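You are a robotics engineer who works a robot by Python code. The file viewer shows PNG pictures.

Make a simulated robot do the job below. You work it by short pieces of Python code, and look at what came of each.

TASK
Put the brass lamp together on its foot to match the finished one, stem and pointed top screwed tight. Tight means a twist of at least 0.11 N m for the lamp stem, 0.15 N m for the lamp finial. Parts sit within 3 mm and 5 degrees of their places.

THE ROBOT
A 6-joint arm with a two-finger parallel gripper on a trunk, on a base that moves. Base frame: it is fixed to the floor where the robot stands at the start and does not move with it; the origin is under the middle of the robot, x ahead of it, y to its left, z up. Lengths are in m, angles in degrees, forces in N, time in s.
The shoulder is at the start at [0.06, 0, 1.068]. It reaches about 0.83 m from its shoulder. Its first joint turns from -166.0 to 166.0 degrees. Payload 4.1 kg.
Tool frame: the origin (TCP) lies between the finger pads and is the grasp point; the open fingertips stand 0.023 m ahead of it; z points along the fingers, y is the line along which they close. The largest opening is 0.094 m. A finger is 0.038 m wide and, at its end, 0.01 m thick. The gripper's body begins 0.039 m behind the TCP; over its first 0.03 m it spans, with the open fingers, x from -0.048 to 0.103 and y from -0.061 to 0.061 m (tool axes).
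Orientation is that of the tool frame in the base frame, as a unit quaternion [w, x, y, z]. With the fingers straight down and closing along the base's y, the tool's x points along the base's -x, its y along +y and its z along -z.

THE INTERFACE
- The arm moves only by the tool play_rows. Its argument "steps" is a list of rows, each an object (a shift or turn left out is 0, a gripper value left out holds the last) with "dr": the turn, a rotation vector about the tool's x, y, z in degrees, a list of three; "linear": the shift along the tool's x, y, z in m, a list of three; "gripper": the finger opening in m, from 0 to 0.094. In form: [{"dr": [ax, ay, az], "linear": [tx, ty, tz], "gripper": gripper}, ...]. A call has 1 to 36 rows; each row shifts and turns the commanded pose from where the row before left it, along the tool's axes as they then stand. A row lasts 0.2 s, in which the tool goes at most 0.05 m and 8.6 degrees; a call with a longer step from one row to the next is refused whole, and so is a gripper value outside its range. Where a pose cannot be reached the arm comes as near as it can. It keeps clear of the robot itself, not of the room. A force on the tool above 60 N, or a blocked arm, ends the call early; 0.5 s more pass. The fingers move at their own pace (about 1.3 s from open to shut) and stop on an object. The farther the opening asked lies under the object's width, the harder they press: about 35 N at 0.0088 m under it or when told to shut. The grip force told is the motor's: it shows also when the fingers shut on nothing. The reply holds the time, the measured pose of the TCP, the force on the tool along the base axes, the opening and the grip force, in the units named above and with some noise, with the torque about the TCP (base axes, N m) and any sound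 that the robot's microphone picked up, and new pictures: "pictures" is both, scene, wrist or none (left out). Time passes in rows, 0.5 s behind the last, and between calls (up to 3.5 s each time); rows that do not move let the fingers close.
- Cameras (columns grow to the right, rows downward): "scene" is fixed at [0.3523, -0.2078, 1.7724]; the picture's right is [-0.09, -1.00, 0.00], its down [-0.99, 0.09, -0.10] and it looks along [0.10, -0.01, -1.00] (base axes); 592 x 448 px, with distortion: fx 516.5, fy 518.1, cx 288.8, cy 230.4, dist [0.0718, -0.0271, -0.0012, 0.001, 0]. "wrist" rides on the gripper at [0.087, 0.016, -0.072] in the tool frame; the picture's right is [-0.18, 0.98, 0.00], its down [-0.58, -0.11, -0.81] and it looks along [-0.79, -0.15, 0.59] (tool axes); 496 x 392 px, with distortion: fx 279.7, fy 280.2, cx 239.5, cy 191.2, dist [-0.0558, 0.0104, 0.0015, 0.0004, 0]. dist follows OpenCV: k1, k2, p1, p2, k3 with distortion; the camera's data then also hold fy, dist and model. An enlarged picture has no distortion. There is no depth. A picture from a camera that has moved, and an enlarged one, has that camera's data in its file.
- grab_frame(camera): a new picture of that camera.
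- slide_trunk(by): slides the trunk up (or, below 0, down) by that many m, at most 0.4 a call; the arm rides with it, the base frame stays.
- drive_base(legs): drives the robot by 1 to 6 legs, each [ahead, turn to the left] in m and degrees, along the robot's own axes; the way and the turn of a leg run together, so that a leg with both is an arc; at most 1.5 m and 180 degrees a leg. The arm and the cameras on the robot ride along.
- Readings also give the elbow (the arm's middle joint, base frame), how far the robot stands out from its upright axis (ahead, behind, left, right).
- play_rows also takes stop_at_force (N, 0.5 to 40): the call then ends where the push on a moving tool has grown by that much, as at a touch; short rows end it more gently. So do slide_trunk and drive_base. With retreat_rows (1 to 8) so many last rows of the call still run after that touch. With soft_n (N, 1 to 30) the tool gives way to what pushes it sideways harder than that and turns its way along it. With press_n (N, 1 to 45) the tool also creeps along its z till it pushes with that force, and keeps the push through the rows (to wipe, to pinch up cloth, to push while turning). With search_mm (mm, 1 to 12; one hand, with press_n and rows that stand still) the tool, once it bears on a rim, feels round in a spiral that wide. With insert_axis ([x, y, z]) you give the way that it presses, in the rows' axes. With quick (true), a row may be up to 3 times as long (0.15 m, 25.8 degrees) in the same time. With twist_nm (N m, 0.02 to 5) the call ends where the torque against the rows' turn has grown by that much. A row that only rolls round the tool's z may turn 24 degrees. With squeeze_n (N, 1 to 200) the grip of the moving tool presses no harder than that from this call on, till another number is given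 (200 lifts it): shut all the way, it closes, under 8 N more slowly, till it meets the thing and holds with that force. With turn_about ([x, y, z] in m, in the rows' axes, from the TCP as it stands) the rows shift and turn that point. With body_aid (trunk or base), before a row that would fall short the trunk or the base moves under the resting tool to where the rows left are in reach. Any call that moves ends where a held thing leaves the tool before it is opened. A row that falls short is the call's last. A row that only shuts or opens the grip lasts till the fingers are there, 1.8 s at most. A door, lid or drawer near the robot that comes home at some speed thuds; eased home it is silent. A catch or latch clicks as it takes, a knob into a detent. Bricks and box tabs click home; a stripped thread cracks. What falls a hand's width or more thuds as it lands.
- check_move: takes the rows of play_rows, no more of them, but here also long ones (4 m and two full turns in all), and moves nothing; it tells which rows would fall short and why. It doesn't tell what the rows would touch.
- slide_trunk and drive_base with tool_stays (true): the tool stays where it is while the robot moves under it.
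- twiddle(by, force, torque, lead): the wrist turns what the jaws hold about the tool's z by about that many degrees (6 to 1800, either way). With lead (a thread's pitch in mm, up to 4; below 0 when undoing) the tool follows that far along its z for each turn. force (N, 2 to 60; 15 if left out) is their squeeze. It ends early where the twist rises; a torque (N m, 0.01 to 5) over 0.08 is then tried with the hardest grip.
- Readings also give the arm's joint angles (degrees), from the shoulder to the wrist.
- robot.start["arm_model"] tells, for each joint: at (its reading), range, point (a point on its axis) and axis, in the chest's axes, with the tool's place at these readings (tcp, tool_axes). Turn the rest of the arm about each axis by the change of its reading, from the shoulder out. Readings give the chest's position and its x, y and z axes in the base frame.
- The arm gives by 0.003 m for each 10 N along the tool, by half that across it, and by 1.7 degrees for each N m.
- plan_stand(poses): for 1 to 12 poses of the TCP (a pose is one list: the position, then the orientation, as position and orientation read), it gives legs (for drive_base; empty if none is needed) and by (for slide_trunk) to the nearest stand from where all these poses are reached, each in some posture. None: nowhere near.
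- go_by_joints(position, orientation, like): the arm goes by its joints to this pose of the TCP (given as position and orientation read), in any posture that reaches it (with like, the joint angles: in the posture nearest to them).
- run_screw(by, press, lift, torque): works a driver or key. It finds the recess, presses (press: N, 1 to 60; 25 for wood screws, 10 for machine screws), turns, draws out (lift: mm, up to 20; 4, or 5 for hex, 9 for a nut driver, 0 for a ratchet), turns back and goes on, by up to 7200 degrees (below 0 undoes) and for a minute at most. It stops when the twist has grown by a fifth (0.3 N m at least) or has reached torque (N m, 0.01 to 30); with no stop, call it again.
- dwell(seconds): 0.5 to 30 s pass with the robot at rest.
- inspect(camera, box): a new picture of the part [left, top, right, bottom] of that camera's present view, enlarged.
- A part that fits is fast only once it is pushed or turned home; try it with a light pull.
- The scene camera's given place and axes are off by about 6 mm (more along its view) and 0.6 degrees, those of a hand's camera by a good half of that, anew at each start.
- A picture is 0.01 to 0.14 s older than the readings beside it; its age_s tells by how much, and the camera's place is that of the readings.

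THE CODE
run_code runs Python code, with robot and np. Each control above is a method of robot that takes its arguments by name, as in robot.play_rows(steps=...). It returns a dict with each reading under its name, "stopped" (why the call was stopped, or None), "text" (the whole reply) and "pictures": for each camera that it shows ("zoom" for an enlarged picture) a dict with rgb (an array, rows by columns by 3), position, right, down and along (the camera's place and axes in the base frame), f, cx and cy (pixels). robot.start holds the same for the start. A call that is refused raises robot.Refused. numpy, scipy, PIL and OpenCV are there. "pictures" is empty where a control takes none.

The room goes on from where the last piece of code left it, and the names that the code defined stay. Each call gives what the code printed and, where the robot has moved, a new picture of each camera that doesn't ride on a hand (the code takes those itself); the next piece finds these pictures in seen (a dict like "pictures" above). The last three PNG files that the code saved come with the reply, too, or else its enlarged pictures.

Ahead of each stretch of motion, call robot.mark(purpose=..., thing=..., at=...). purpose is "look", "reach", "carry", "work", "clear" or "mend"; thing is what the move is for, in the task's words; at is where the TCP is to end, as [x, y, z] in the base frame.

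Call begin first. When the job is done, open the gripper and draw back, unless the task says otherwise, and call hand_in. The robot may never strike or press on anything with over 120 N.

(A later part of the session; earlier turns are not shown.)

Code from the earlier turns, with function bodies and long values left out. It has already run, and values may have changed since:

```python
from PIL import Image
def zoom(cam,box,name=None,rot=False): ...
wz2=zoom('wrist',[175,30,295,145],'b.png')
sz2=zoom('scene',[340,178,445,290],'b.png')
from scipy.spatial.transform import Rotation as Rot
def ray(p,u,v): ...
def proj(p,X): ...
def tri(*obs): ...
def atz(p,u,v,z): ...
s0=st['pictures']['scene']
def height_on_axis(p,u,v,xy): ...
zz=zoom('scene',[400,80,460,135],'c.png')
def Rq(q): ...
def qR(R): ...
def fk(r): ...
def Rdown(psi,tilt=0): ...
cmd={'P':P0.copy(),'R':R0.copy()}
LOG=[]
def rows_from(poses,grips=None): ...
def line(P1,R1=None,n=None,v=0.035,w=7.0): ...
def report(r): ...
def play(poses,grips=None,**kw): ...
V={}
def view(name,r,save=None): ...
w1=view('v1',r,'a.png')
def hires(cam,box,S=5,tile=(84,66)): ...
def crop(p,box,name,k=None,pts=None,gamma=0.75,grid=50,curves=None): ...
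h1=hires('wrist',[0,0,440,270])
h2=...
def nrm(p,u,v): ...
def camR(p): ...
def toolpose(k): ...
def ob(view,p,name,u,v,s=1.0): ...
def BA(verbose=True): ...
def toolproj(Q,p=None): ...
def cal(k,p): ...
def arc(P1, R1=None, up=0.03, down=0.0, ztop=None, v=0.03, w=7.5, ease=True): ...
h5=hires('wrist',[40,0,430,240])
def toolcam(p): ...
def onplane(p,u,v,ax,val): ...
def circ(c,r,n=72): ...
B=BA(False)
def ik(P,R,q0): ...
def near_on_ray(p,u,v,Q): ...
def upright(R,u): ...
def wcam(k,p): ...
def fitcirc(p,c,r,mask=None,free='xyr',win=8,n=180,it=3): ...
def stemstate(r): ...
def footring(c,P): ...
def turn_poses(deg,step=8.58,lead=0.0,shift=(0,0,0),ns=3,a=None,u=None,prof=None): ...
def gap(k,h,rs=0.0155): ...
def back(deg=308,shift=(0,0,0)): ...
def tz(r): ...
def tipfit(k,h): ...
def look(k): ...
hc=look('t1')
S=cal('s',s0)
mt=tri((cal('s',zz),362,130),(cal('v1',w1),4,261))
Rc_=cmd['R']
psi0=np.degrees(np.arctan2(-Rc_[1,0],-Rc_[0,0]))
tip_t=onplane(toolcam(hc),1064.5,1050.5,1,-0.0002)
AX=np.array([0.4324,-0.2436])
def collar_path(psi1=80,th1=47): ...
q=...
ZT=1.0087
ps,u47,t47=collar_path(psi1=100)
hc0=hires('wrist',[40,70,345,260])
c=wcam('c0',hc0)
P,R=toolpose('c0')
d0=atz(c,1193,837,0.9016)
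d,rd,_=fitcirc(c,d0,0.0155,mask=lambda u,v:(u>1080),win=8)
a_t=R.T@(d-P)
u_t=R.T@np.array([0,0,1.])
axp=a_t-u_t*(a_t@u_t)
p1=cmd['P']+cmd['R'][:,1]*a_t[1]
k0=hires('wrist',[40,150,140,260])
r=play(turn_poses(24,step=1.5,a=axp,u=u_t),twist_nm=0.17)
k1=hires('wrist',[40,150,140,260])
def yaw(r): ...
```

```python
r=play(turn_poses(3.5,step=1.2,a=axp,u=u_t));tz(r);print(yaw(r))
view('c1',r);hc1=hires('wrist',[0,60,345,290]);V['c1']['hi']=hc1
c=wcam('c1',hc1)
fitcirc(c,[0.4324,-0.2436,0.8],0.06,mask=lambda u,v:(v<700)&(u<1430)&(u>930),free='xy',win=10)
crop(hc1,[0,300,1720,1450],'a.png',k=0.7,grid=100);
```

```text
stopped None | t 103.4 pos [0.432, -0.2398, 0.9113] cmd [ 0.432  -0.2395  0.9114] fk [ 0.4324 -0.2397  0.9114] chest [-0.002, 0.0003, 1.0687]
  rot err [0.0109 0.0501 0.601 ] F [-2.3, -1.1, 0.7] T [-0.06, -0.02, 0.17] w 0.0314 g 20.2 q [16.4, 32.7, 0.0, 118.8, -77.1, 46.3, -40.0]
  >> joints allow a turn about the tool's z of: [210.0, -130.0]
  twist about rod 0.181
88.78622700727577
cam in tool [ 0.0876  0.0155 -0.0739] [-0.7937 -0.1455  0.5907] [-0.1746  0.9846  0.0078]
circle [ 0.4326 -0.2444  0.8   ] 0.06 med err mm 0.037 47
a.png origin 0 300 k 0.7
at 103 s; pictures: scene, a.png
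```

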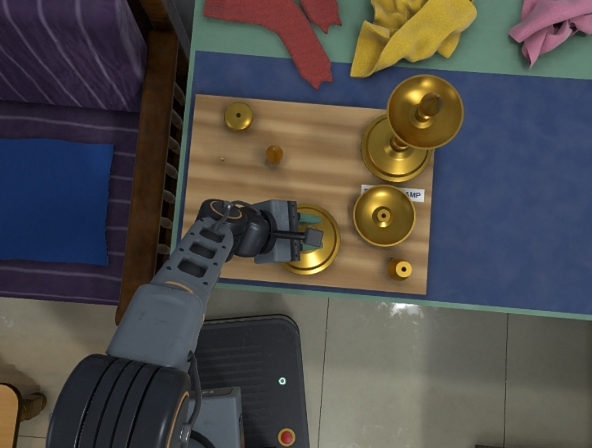

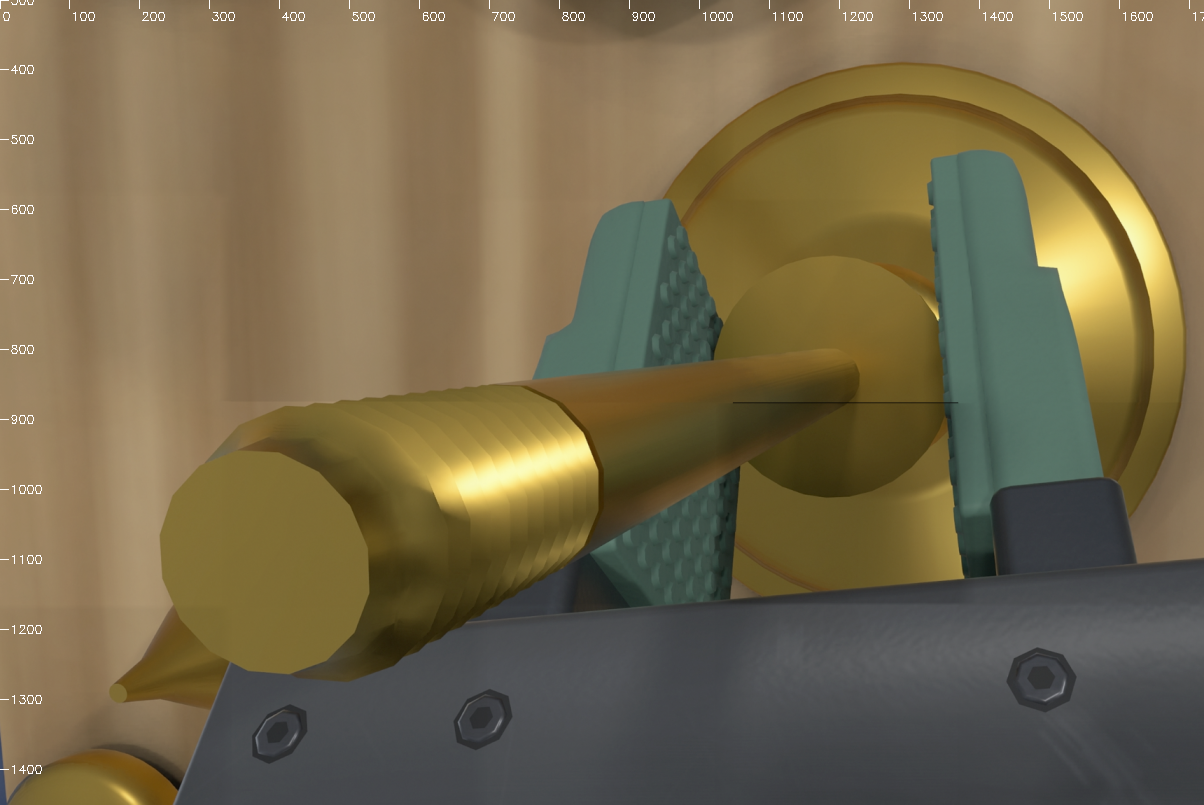

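```python
X=B['X'];kn=X['knop'];ZB=0.7887
cs=[circ([kn[0],kn[1],ZB+z],rr) for z,rr in((0.010,0.028),(0.0203,0.0046),(0.015,0.0262),(0.005,0.0262))]
Image.fromarray(np.hstack([crop(h1,[1180,760,1350,900],None,k=4,curves=[proj(cal('v1',h1),c) for c in cs]),crop(h2,[715,400,955,624],None,k=2.5,curves=[proj(cal('v2',h2),c) for c in cs])])).save('b.png')
def smooth(way,R1=None,v=0.035,w=7.5,r0=0.0,r1=1.0,rad=0.04):
    # polyline with rounded corners; the turn runs between path fractions r0 and r1
    P,R=cmd['P'],cmd['R'];W=[P]+[np.array(x,float) for x in way];R1=R if R1 is None else R1
    t=np.linspace(0,1,40)[:,None];pts=[];cur=W[0]
    for i in range(1,len(W)-1):
        a,b,c=W[i-1],W[i],W[i+1];la,lc=np.linalg.norm(b-a),np.linalg.norm(c-b)
        rr=rad[i-1] if hasattr(rad,'__len__') else rad
        s=b+(a-b)/la*min(rr,la*(.5 if i>1 else .9));e=b+(c-b)/lc*min(rr,lc*(.5 if i<len(W)-2 else .9))
        pts+=[cur+(s-cur)*t,(1-t)**2*s+2*t*(1-t)*b+t**2*e];cur=e
    pts=np.vstack(pts+[cur+(W[-1]-cur)*t]);ds=np.linalg.norm(np.diff(pts,axis=0),axis=1);L=np.r_[0,np.cumsum(ds)]
    f=np.clip((L/L[-1]-r0)/(r1-r0),0,1);rv=Rot.from_matrix(R.T@R1).as_rotvec()
    cost=np.r_[0,np.cumsum(np.maximum(ds/v,np.diff(f)*np.degrees(np.linalg.norm(rv))/w)+1e-9)]
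    n=int(np.ceil(cost[-1]+1.2));wt=np.ones(n);wt[0]=wt[-1]=.4
    return [(np.array([np.interp(a,cost,pts[:,i]) for i in range(3)]),R@Rot.from_rotvec(rv*np.interp(a,cost,f)).as_matrix()) for a in np.cumsum(wt)/wt.sum()*cost[-1]]
Rk=Rdown(110,47);kc_t=np.array([-0.0135,0,0.0165])
Gk=np.array([kn[0],kn[1],ZB+0.010])-Rk@kc_t
print('grasp',Gk,'lowest corner',(Gk+Rk@[-0.019,0,0.023])[2]-ZB)
robot.mark(purpose='clear',thing='lamp stem',at=[float(x) for x in cmd['P']])
r=play([(cmd['P'],cmd['R'])],grips=[0.046],squeeze_n=200)
robot.mark(purpose='reach',thing='flat brass knop of the lamp',at=[float(x) for x in Gk])
ps=smooth([cmd['P']+[0,0.075,0.025],[0.62,Gk[1],0.925],Gk+[0,0,0.045]],Rk,r0=0.15,r1=0.9,rad=[0.035,0.05])
r=play(ps,grips=[0.076]*len(ps))
view('k0',r,'a.png')
```

```text
grasp [ 0.6748 -0.1345  0.8198] lowest corner 0.0015445653006882498
stopped None | t 104.1 pos [0.4331, -0.2399, 0.9117] cmd [ 0.432  -0.2395  0.9114] fk [ 0.4331 -0.2395  0.9119] chest [-0.0019, 0.0003, 1.0687]
  rot err [0.011  0.07   0.2393] F [0.1, 1.1, 0.1] T [-0.02, 0.0, -0.02] w 0.0464 g 0.2 q [16.3, 32.8, 0.0, 118.5, -76.6, 46.6, -40.1]
  >> mean force: [-0.6, -0.02, -0.03]
  >> joints allow a turn about the tool's z of: [210.0, -130.0]
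stopped None | t 106.7 pos [0.672, -0.133, 0.8634] cmd [ 0.6748 -0.1345  0.8648] fk [ 0.6725 -0.1324  0.8647] chest [-0.0018, 0.0003, 1.0687]
  rot err [ 0.0371 -0.1012  0.38  ] F [-0.7, 0.3, -0.1] T [-0.01, 0.05, -0.03] w 0.0763 g 0.1 q [1.1, 61.9, 0.0, 70.0, -64.3, 49.1, -66.1]
  >> joints allow a turn about the tool's z of: [230.0, -100.0]
cam in tool [ 0.0839  0.0179 -0.0752] [-0.7927 -0.1506  0.5908] [-0.183   0.9832  0.005 ]
at 107 s; pictures: scene, b.png, a.png
```

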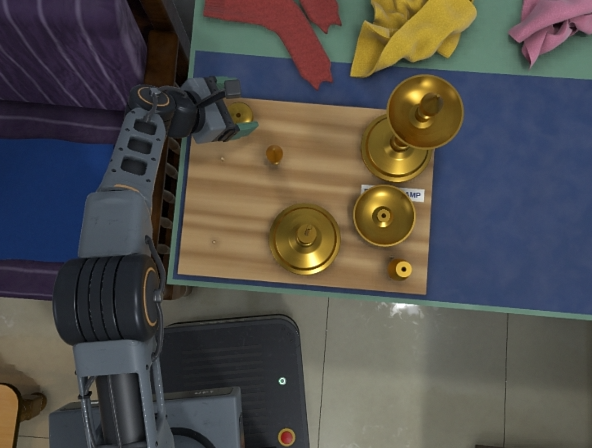

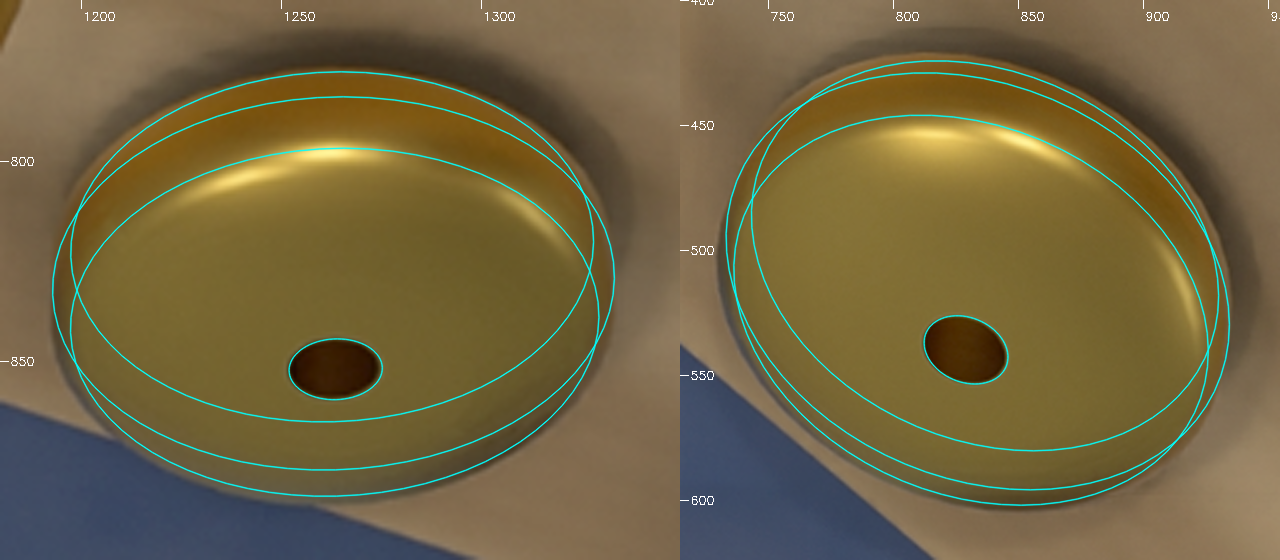

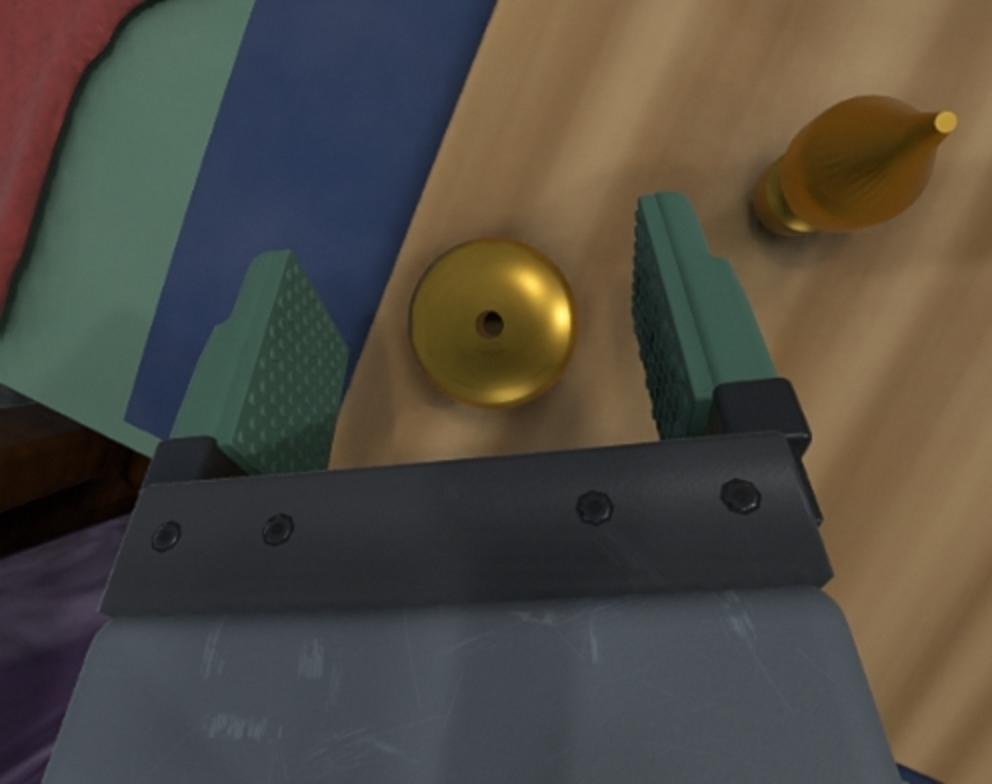

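```python
hk=hires('wrist',[190,30,496,215]);V['k0']['hi']=hk
c=wcam('k0',hk);P,R=toolpose('k0')
kc,kr,_=fitcirc(c,atz(c,1233,807,ZB+.010),0.0282,win=8)
kh,khr,_=fitcirc(c,atz(c,1223,810,ZB+.0203),0.0046,win=5)
ft,fr,_=fitcirc(c,X['finial'],0.002,win=14)
print(X['knop'],X['finial'])
cmd['P'],cmd['R']=P,R
Gk=kc-Rk@kc_t
r=play([(Gk+[0,0,0.028],Rk),(Gk+[0,0,0.012],Rk),(Gk+[0,0,0.005],Rk),(Gk+[0,0,0.002],Rk),(Gk+[0,0,0.0005],Rk)],grips=[0.072]*5)
view('k1',r,'a.png');hk1=hires('wrist',[170,100,310,230]);V['k1']['hi']=hk1
c=wcam('k1',hk1);P,R=toolpose('k1')
k2,_,_=fitcirc(c,kc,kr,win=14,free='xyz');print('in tool',R.T@(k2-P),'corner above board',(P+R@[-0.019,0,0.023])[2]-ZB)
```

```text
circle [ 0.6772 -0.1375  0.7987] 0.02861 med err mm 0.032 179
circle [ 0.6768 -0.1377  0.809 ] 0.00455 med err mm 0.001 179
circle [ 0.5923 -0.2002  0.8631] 0.00202 med err mm 0.001 179
[ 0.6758 -0.1372  0.8091] [ 0.5915 -0.1997  0.8631]
stopped None | t 108.0 pos [0.6788, -0.1363, 0.8217] cmd [ 0.6762 -0.1348  0.8203] fk [ 0.6779 -0.1355  0.8206] chest [-0.0019, 0.0003, 1.0687]
  rot err [0.02   0.4241 0.1631] F [0.7, 1.3, -0.3] T [-0.01, 0.01, 0.03] w 0.0726 g 0.1 q [1.4, 68.9, 0.0, 64.5, -65.2, 48.5, -65.2]
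  >> joints allow a turn about the tool's z of: [230.0, -100.0]
cam in tool [ 0.0891  0.015  -0.0733] [-0.7956 -0.1421  0.589 ] [-0.1763  0.9844 -0.0006]
circle [ 0.6767 -0.1375  0.8   ] 0.02861 med err mm 0.026 179
in tool [-0.0147  0.0016  0.0157] corner above board 0.003075211540382483
at 108 s; pictures: scene, a.png
```

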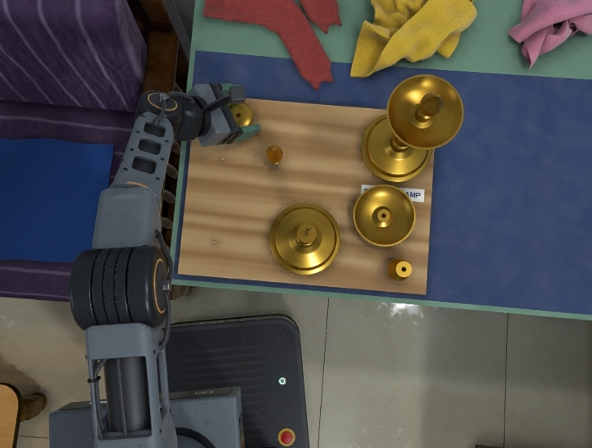

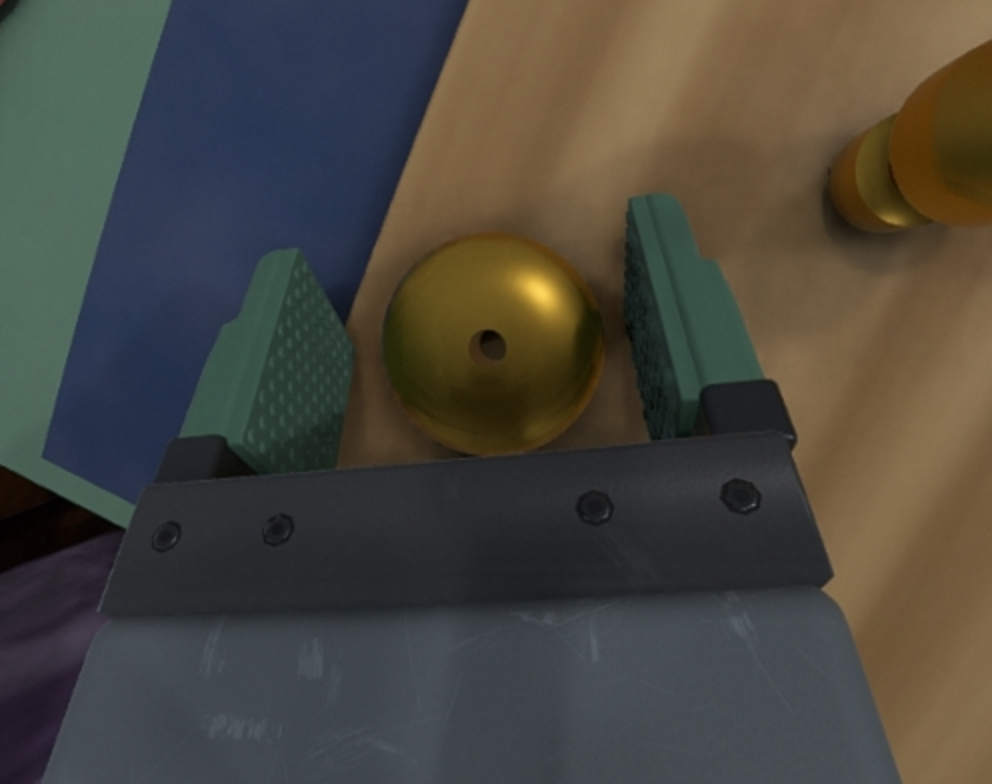

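```python
p1=cmd['P']+Rk[:,1]*0.0015+[0,0,-0.0015]
r=play([(p1,Rk),(p1,Rk)],grips=[0.064,0.0])
view('k2',r);hk2=hires('wrist',[170,100,310,230]);V['k2']['hi']=hk2
def knopstate(k,h):
    c=wcam(k,h);P,R=toolpose(k)
    a,_,_=fitcirc(c,P+R@kc_t,kr,win=10,free='xyz',mask=lambda u,v:(u>1020)&(u<1430)&(v<1100))
    b,_,_=fitcirc(c,a+[0,0,.0103],0.00455,win=6,free='xy')
    print('  knop in tool',R.T@(a-P),'hole-centre',b-a);return R.T@(a-P),R.T@(b-P)
ka,kb=knopstate('k2',hk2)
if r['width']>0.05:
    robot.mark(purpose='carry',thing='flat brass knop of the lamp',at=[0.432,-0.241,0.933])
    r=play([(p1+[0,0,d],Rk) for d in(0.004,0.014,0.028)])
    view('k3',r,'a.png');hk3=hires('wrist',[170,100,310,230]);V['k3']['hi']=hk3
    knopstate('k3',hk3)
```

```text
stopped None | t 109.3 pos [0.6783, -0.1352, 0.8206] cmd [ 0.6748 -0.1353  0.8188] fk [ 0.6771 -0.136   0.8199] chest [-0.0021, 0.0003, 1.0687]
  rot err [ 0.0454  0.038  -0.1259] F [0.0, 0.2, 2.5] T [0.04, 0.04, 0.01] w 0.0551 g 34.5 q [1.4, 69.0, 0.0, 64.5, -65.3, 48.7, -64.4]
  >> joints allow a turn about the tool's z of: [230.0, -100.0]
cam in tool [ 0.0873  0.0141 -0.0731] [-0.793  -0.1471  0.5912] [-0.1854  0.9826 -0.0043]
circle [ 0.6787 -0.1369  0.7999] 0.02861 med err mm 0.024 63
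circle [ 0.6781 -0.1373  0.8102] 0.00455 med err mm 0.024 179
  knop in tool [-0.0134 -0.0008  0.0151] hole-centre [-0.0005 -0.0004  0.0103]
stopped None | t 110.4 pos [0.6782, -0.1366, 0.8465] cmd [ 0.6748 -0.1353  0.8468] fk [ 0.6768 -0.1369  0.8474] chest [-0.0016, 0.0004, 1.0687]
  rot err [ 0.0308  0.1208 -0.3359] F [-0.6, 0.7, -3.0] T [0.01, 0.01, 0.0] w 0.0551 g 35.0 q [1.5, 65.2, 0.0, 66.7, -64.0, 49.3, -66.4]
  >> joints allow a turn about the tool's z of: [240.0, -100.0]
cam in tool [ 0.0883  0.013  -0.0727] [-0.7937 -0.1485  0.5899] [-0.1857  0.9826 -0.0025]
circle [ 0.6788 -0.1378  0.8272] 0.02861 med err mm 0.023 63
circle [ 0.6783 -0.1382  0.8375] 0.00455 med err mm 0.023 179
  knop in tool [-0.0134 -0.0008  0.0151] hole-centre [-0.0005 -0.0004  0.0103]
at 110 s; pictures: scene, a.png
```

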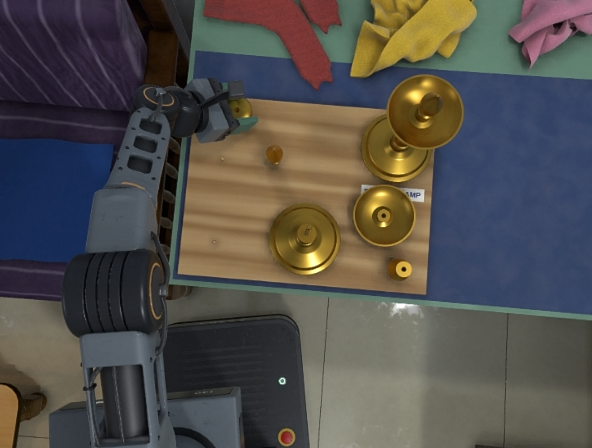

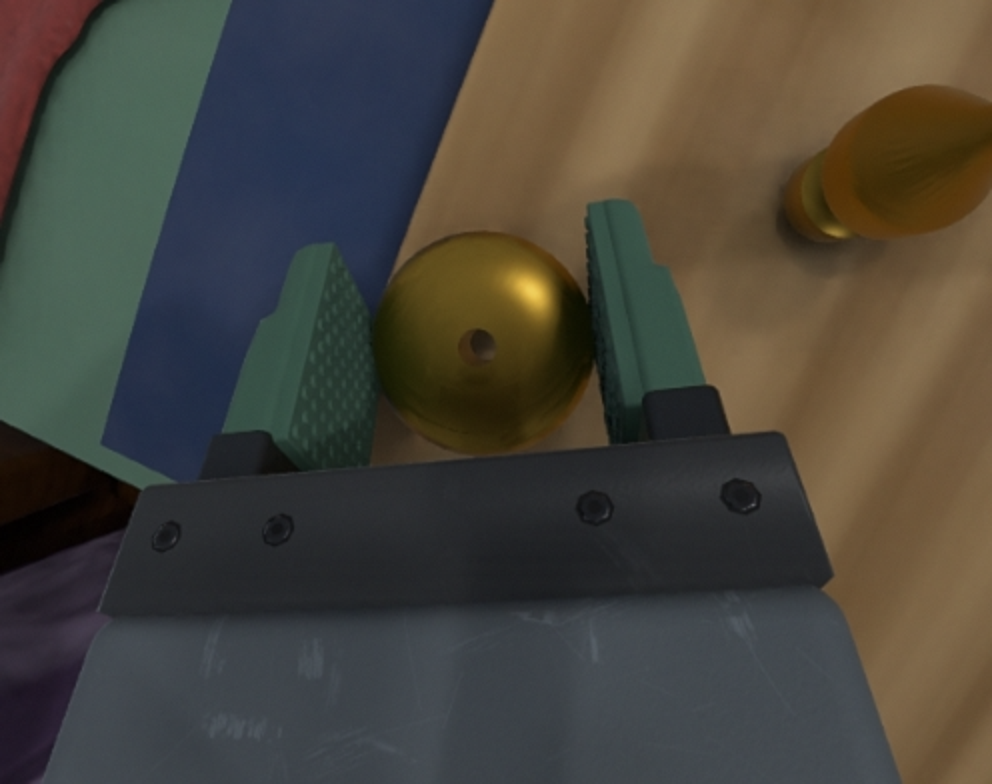

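```python
def sync(k):
    r=V[k]['r'];p,R=fk(r);cmd['P']=(p+[0,0,1.068])*0.6+toolpose(k)[0]*0.4;cmd['R']=toolpose(k)[1]
sync('k3')
TIP=np.array([0.4326,-0.2440,1.008])
T1=TIP+[0,0,0.010+0.008]-Rk@ka
ps=smooth([cmd['P']+[0,0,0.075],T1+[0.06,0.026,0.012],T1+[0,0,0.012],T1],Rk,rad=[0.05,0.05,0.012])
print(np.array([p for p,_ in ps]))
r=play(ps)
view('k4',r,'a.png');hk4=hires('wrist',[150,70,330,230]);V['k4']['hi']=hk4
ka,kb=knopstate('k4',hk4)
crop(hk4,[1120,790,1270,940],'b.png',k=5,grid=20);
```

```text
[[ 0.6771 -0.1366  0.8603]
 [ 0.6754 -0.1374  0.8925]
 [ 0.6645 -0.142   0.9224]
 [ 0.6444 -0.1507  0.946 ]
 [ 0.6198 -0.1612  0.9642]
 [ 0.5951 -0.1718  0.9822]
 [ 0.5705 -0.1824  1.0002]
 [ 0.5458 -0.193   1.0182]
 [ 0.521  -0.2037  1.0361]
 [ 0.4945 -0.2151  1.0506]
 [ 0.4657 -0.2275  1.0579]
 [ 0.4362 -0.2403  1.0569]
 [ 0.4312 -0.2425  1.0461]]
stopped None | t 113.4 pos [0.43, -0.2449, 1.0469] cmd [ 0.4312 -0.2425  1.0461] fk [ 0.4318 -0.2436  1.047 ] chest [-0.0019, 0.0002, 1.0687]
  rot err [-0.0864 -0.0147  0.4288] F [0.0, 0.4, -2.5] T [0.03, -0.01, -0.02] w 0.0551 g 34.7 q [20.5, 7.9, 0.0, 125.4, -73.1, 35.3, -72.3]
  >> joints allow a turn about the tool's z of: [240.0, -100.0]
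cam in tool [ 0.0879  0.0159 -0.0729] [-0.7939 -0.148   0.5897] [-0.1788  0.9839  0.0064]
circle [ 0.4327 -0.2452  1.027 ] 0.02861 med err mm 0.024 62
circle [ 0.4321 -0.2456  1.0373] 0.00455 med err mm 0.025 179
  knop in tool [-0.0133 -0.0007  0.0151] hole-centre [-0.0005 -0.0004  0.0103]
b.png origin 1120 790 k 5
at 113 s; pictures: scene, a.png, b.png
```

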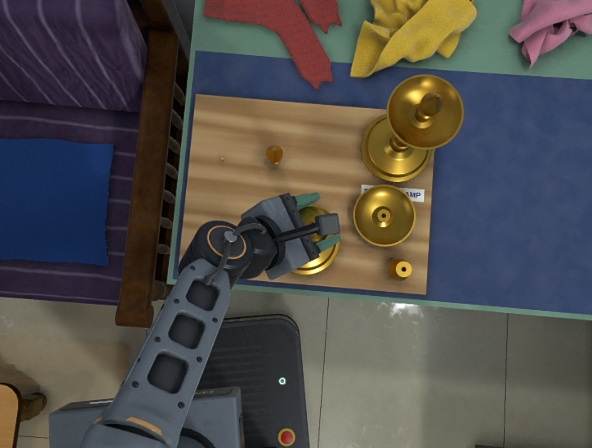

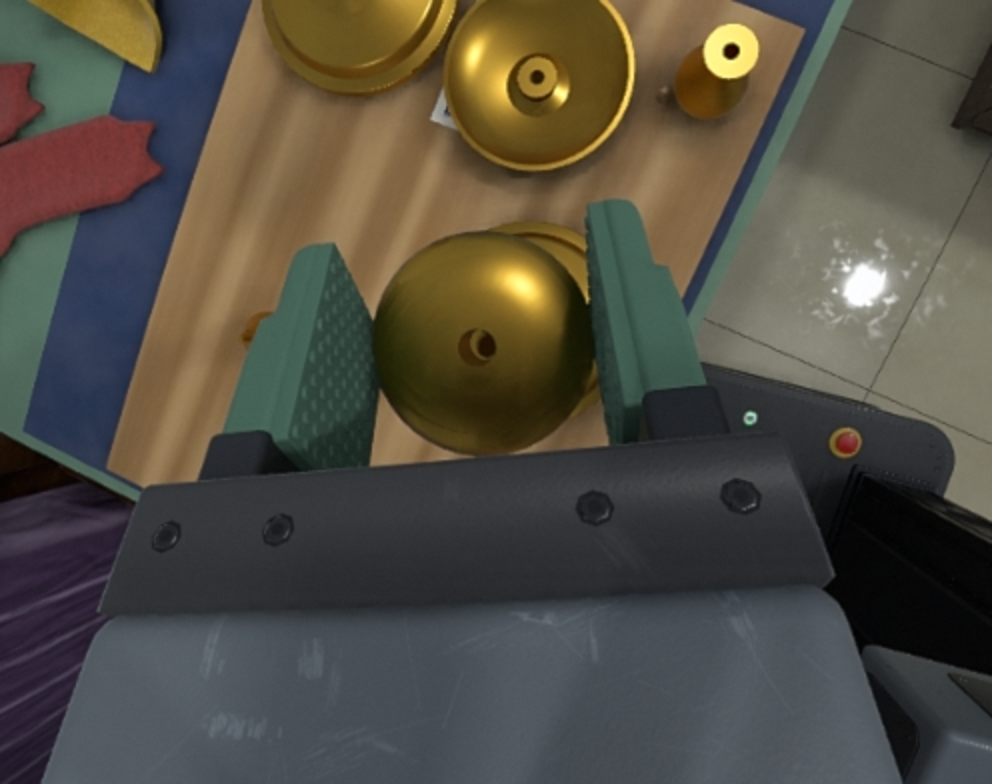

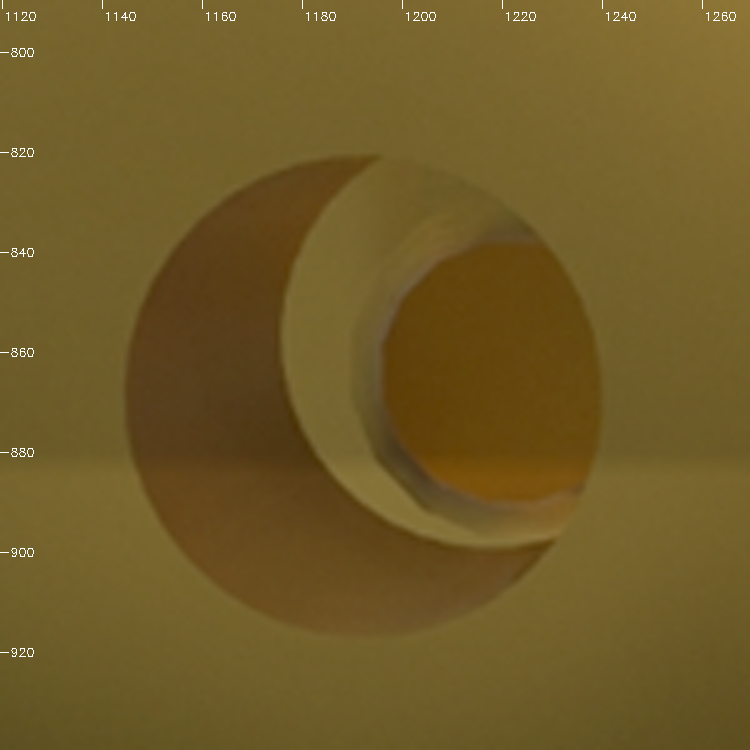

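```python
c=wcam('k4',hk4);P,R=toolpose('k4')
top=P+R@kb;bot=atz(c,1217.7,857,top[2]-0.0203);tp=atz(c,1221.7,863.5,1.008)
print(top,bot,tp,'tilt',np.degrees((top-bot)[:2]/0.0203))
hk4b=hires('wrist',[210,0,410,95]);crop(hk4b,[1050,0,2050,475],'b.png',k=1.5)
axk=(top-bot)/np.linalg.norm(top-bot)
Rk2=Rot.from_rotvec(np.cross(axk,[0,0,1])).as_matrix()@cmd['R']
bt=R.T@(bot-P)
p0=cmd['P']+cmd['R']@bt+(tp-bot)*[1,1,0]-Rk2@bt
gapz=bot[2]-1.008
r=play([(p0-[0,0,d],Rk2) for d in(0.004,gapz-0.002,gapz+0.001,gapz+0.005,gapz+0.010,gapz+0.015,gapz+0.020,gapz+0.025)],stop_at_force=8)
view('k5',r,'a.png')
```

```text
[ 0.4321 -0.2456  1.0373] [ 0.4322 -0.2455  1.017 ] [ 0.4325 -0.2442  1.008 ] tilt [-0.1191 -0.0274]
b.png origin 1050 0 k 1.5
stopped stopped in row 7: the force on the tool changed by as much as was asked; the commanded pose now lies on the row's line, as far along as the tool got | t 115.3 pos [0.4333, -0.2409, 1.0272] cmd [ 0.4333 -0.2409  1.0272] fk [ 0.4331 -0.2418  1.0265] chest [-0.0018, 0.0003, 1.0686]
  rot err [ 0.0288  0.064  -0.047 ] F [-0.5, -0.5, -1.8] T [0.03, -0.02, 0.01] w 0.0551 g 35.0 q [20.2, 10.5, 0.0, 126.4, -78.0, 34.5, -66.0]
  >> joints allow a turn about the tool's z of: [240.0, -100.0]
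  >> stopped in row 7: the force on the tool changed by as much as was asked; the commanded pose now lies on the row's line, as far along as the tool got
cam in tool [ 0.0865  0.0167 -0.0724] [-0.7934 -0.1457  0.5911] [-0.1833  0.9831 -0.0038]
at 115 s; pictures: scene, b.png, a.png
```

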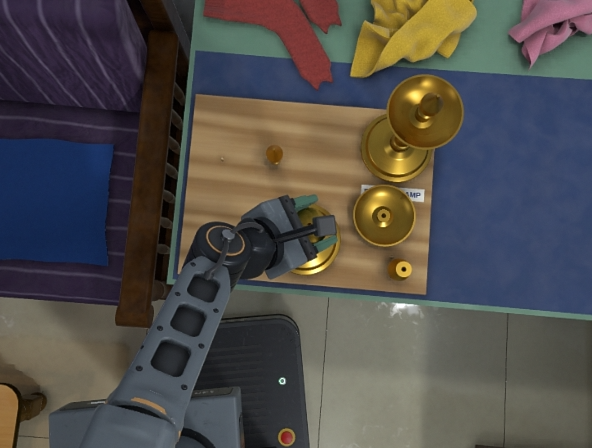

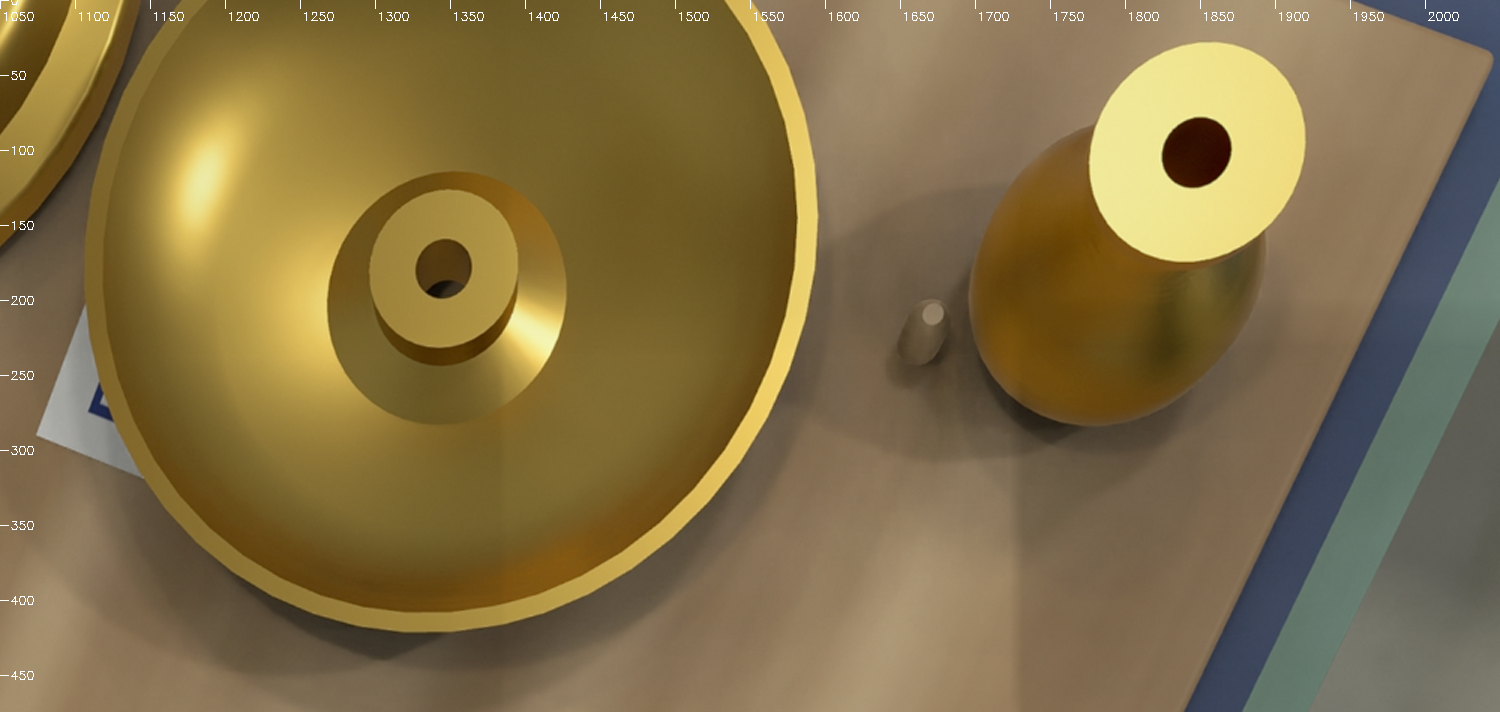

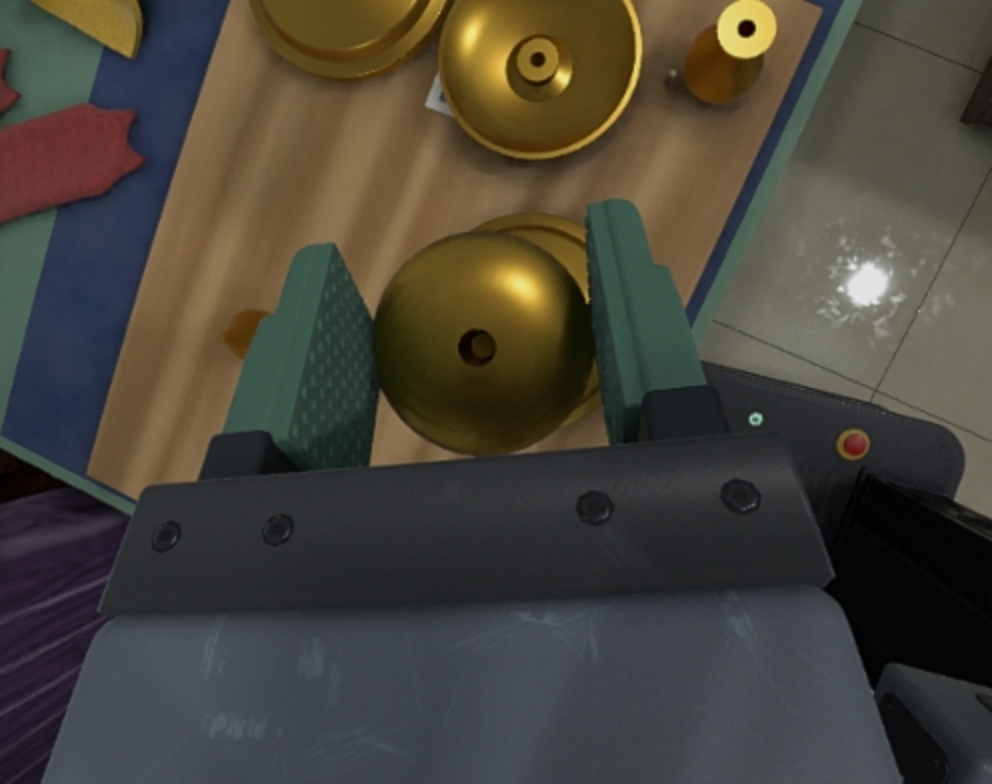

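```python
hk5=hires('wrist',[150,70,330,230]);V['k5']['hi']=hk5
ka,kb=knopstate('k5',hk5)
c=wcam('k5',hk5)
tp,_,_=fitcirc(c,atz(c,1208,862,1.008),0.003,win=6,free='xy')
crop(hk5,[1120,790,1270,940],'b.png',k=5,grid=20,curves=[proj(c,circ(tp,.003))],gamma=.6);
```

```text
circle [ 0.4344 -0.2428  1.0068] 0.02861 med err mm 0.025 62
circle [ 0.4339 -0.2432  1.0171] 0.00455 med err mm 0.027 179
  knop in tool [-0.0133 -0.0007  0.0151] hole-centre [-0.0005 -0.0004  0.0103]
circle [ 0.4335 -0.2434  1.008 ] 0.003 med err mm 0.052 179
b.png origin 1120 790 k 5
at 115 s; pictures: b.png
```

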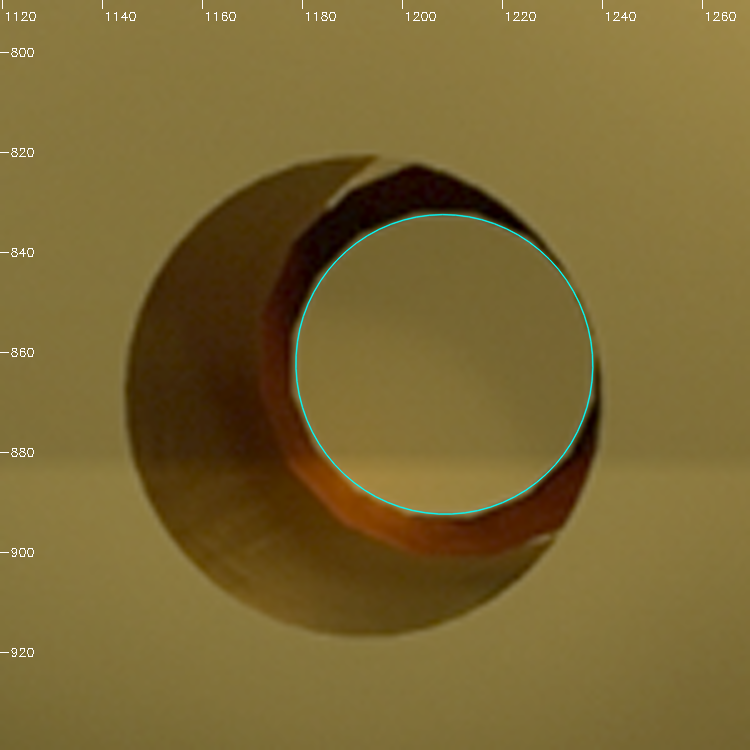

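```python
sync('k5')
p0=cmd['P']+[-0.0007,-0.0004,0]
ds=[0.0,0.003]+list(np.arange(0.008,0.09,0.005))+[0.091,0.0935,0.0955,0.097]
r=play([(p0-[0,0,d],cmd['R']) for d in ds],stop_at_force=9)
view('k6',r,'a.png');P,R=toolpose('k6');print('knop centre',P+R@ka)
```

```text
stopped stopped in row 23: the force on the tool changed by as much as was asked; the commanded pose now lies on the row's line, as far along as the tool got | t 120.6 pos [0.432, -0.2422, 0.9328] cmd [ 0.432  -0.2422  0.9328] fk [ 0.4315 -0.2423  0.9337] chest [-0.0019, 0.0003, 1.0686]
  rot err [ 0.0332  0.0371 -0.0312] F [-0.7, -1.4, 0.0] T [-0.02, -0.01, -0.04] w 0.0551 g 35.0 q [20.3, 24.4, 0.0, 128.4, -101.4, 34.5, -37.8]
  >> joints allow a turn about the tool's z of: [210.0, -130.0]
  >> stopped in row 23: the force on the tool changed by as much as was asked; the commanded pose now lies on the row's line, as far along as the tool got
cam in tool [ 0.0889  0.015  -0.0738] [-0.7928 -0.147   0.5916] [-0.1818  0.9833  0.0006]
knop centre [ 0.4334 -0.2437  0.9138]
at 121 s; pictures: scene, a.png
```

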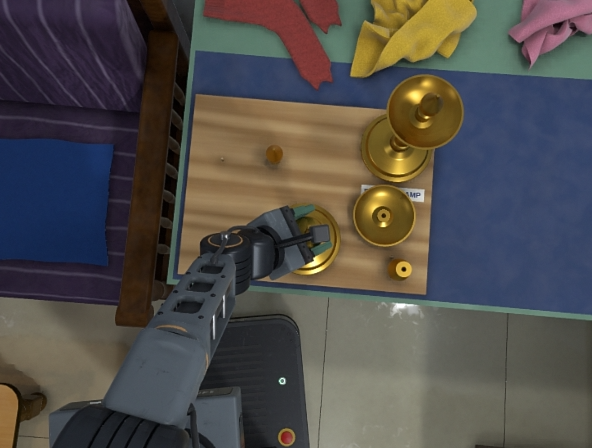

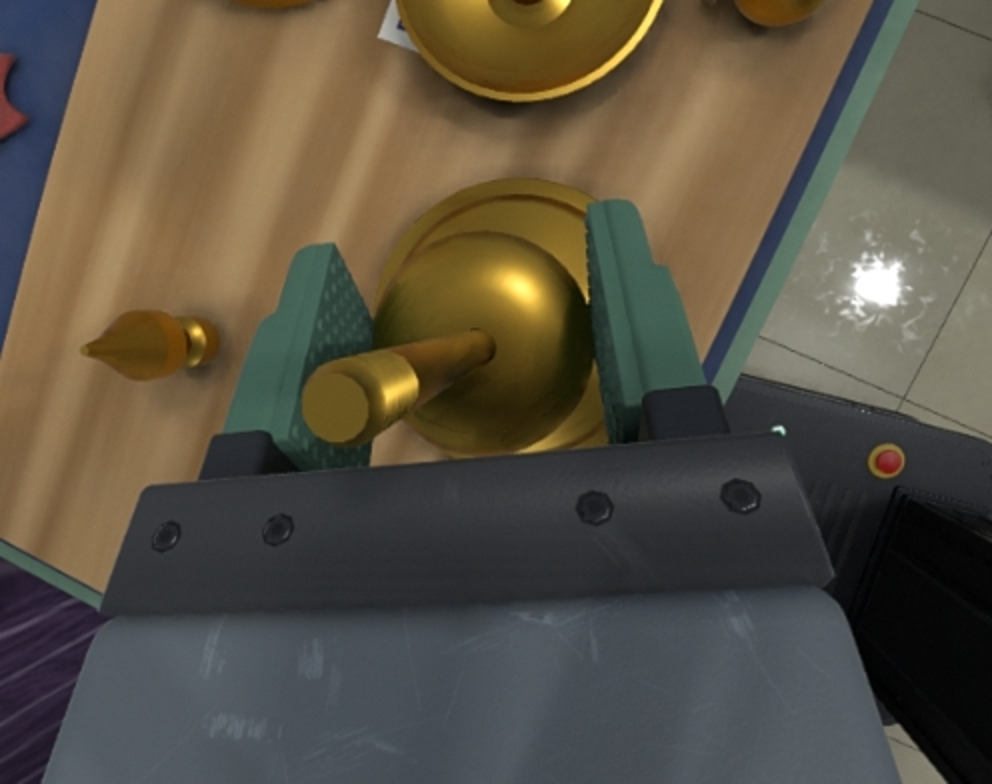

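```python
f=lambda x,y:(1050+(x+.5)/1.5-.5,(y+.5)/1.5-.5)
for n,(x,y) in dict(dish=(443.5,268.5),vase=(1196.5,152),pin1=(932.5,314),lab3=(36.5,434.5)).items(): ob('k4',hk4b,n,*f(x,y))
for n,Q in(('knop',kh),('finial',ft)): ob('k0',hk,n,*proj(wcam('k0',hk),Q)[0])
Bold=B;B=BA(False);X=B['X'];print(B['c'],{k:X[k] for k in('dish','vase','finial','pin1','lab3','knop','stud')})
va=X['vase'];di=X['dish']
def prof_curves(p,c,prof): return [proj(p,circ([c[0],c[1],c[2]+z],rr)) for z,rr in prof]
vp=[(0,.0139),(-.003,.0139),(-.036,.0208),(-.055,.0139)]
ck=cal('k4',hk4b);cw=cal('v0',wz2);cs_=cal('s',sz2)
fitcirc(ck,va,.0139,free='r',win=4);fitcirc(ck,di,.0115,free='r',win=4)
for cc in(ck,cw):
    fitcirc(cc,di+[0,0,.003],.0575,free='zr',win=5);fitcirc(cc,di+[0,0,-.010],.0195,free='zr',win=5)
dp=[(0,.0118),(-.005,.0118),(-.010,.0195),(.003,.0575)]
crop(hk4b,[1230,0,1950,320],'a.png',k=2,curves=prof_curves(ck,va,vp)+prof_curves(ck,di,dp))
crop(wz2,[100,30,380,380],'b.png',k=3,curves=prof_curves(cw,va,vp)+prof_curves(cw,di,dp));
```

```text
[ 0.0937  0.0193 -0.0768] {'dish': array([ 0.4627, -0.3948,  0.8056]), 'vase': array([ 0.36  , -0.4127,  0.8453]), 'finial': array([ 0.5917, -0.1998,  0.8636]), 'pin1': array([ 0.385 , -0.4036,  0.8014]), 'lab3': array([ 0.5279, -0.3616,  0.7897]), 'knop': array([ 0.6763, -0.1371,  0.8094]), 'stud': array([ 0.4319, -0.244 ,  0.8491])}
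circle [ 0.36   -0.4127  0.8453] 0.01403 med err mm 0.046 179
circle [ 0.4627 -0.3948  0.8056] 0.01201 med err mm 0.057 179
circle [ 0.4627 -0.3948  0.8116] 0.05802 med err mm 0.059 128
circle [ 0.4627 -0.3948  0.7935] 0.01998 med err mm 0.059 179
circle [ 0.4627 -0.3948  0.809 ] 0.05692 med err mm 0.375 179
circle [ 0.4627 -0.3948  0.7933] 0.02021 med err mm 0.271 179
a.png origin 1230 0 k 2
b.png origin 100 30 k 3
at 121 s; pictures: a.png, b.png
```

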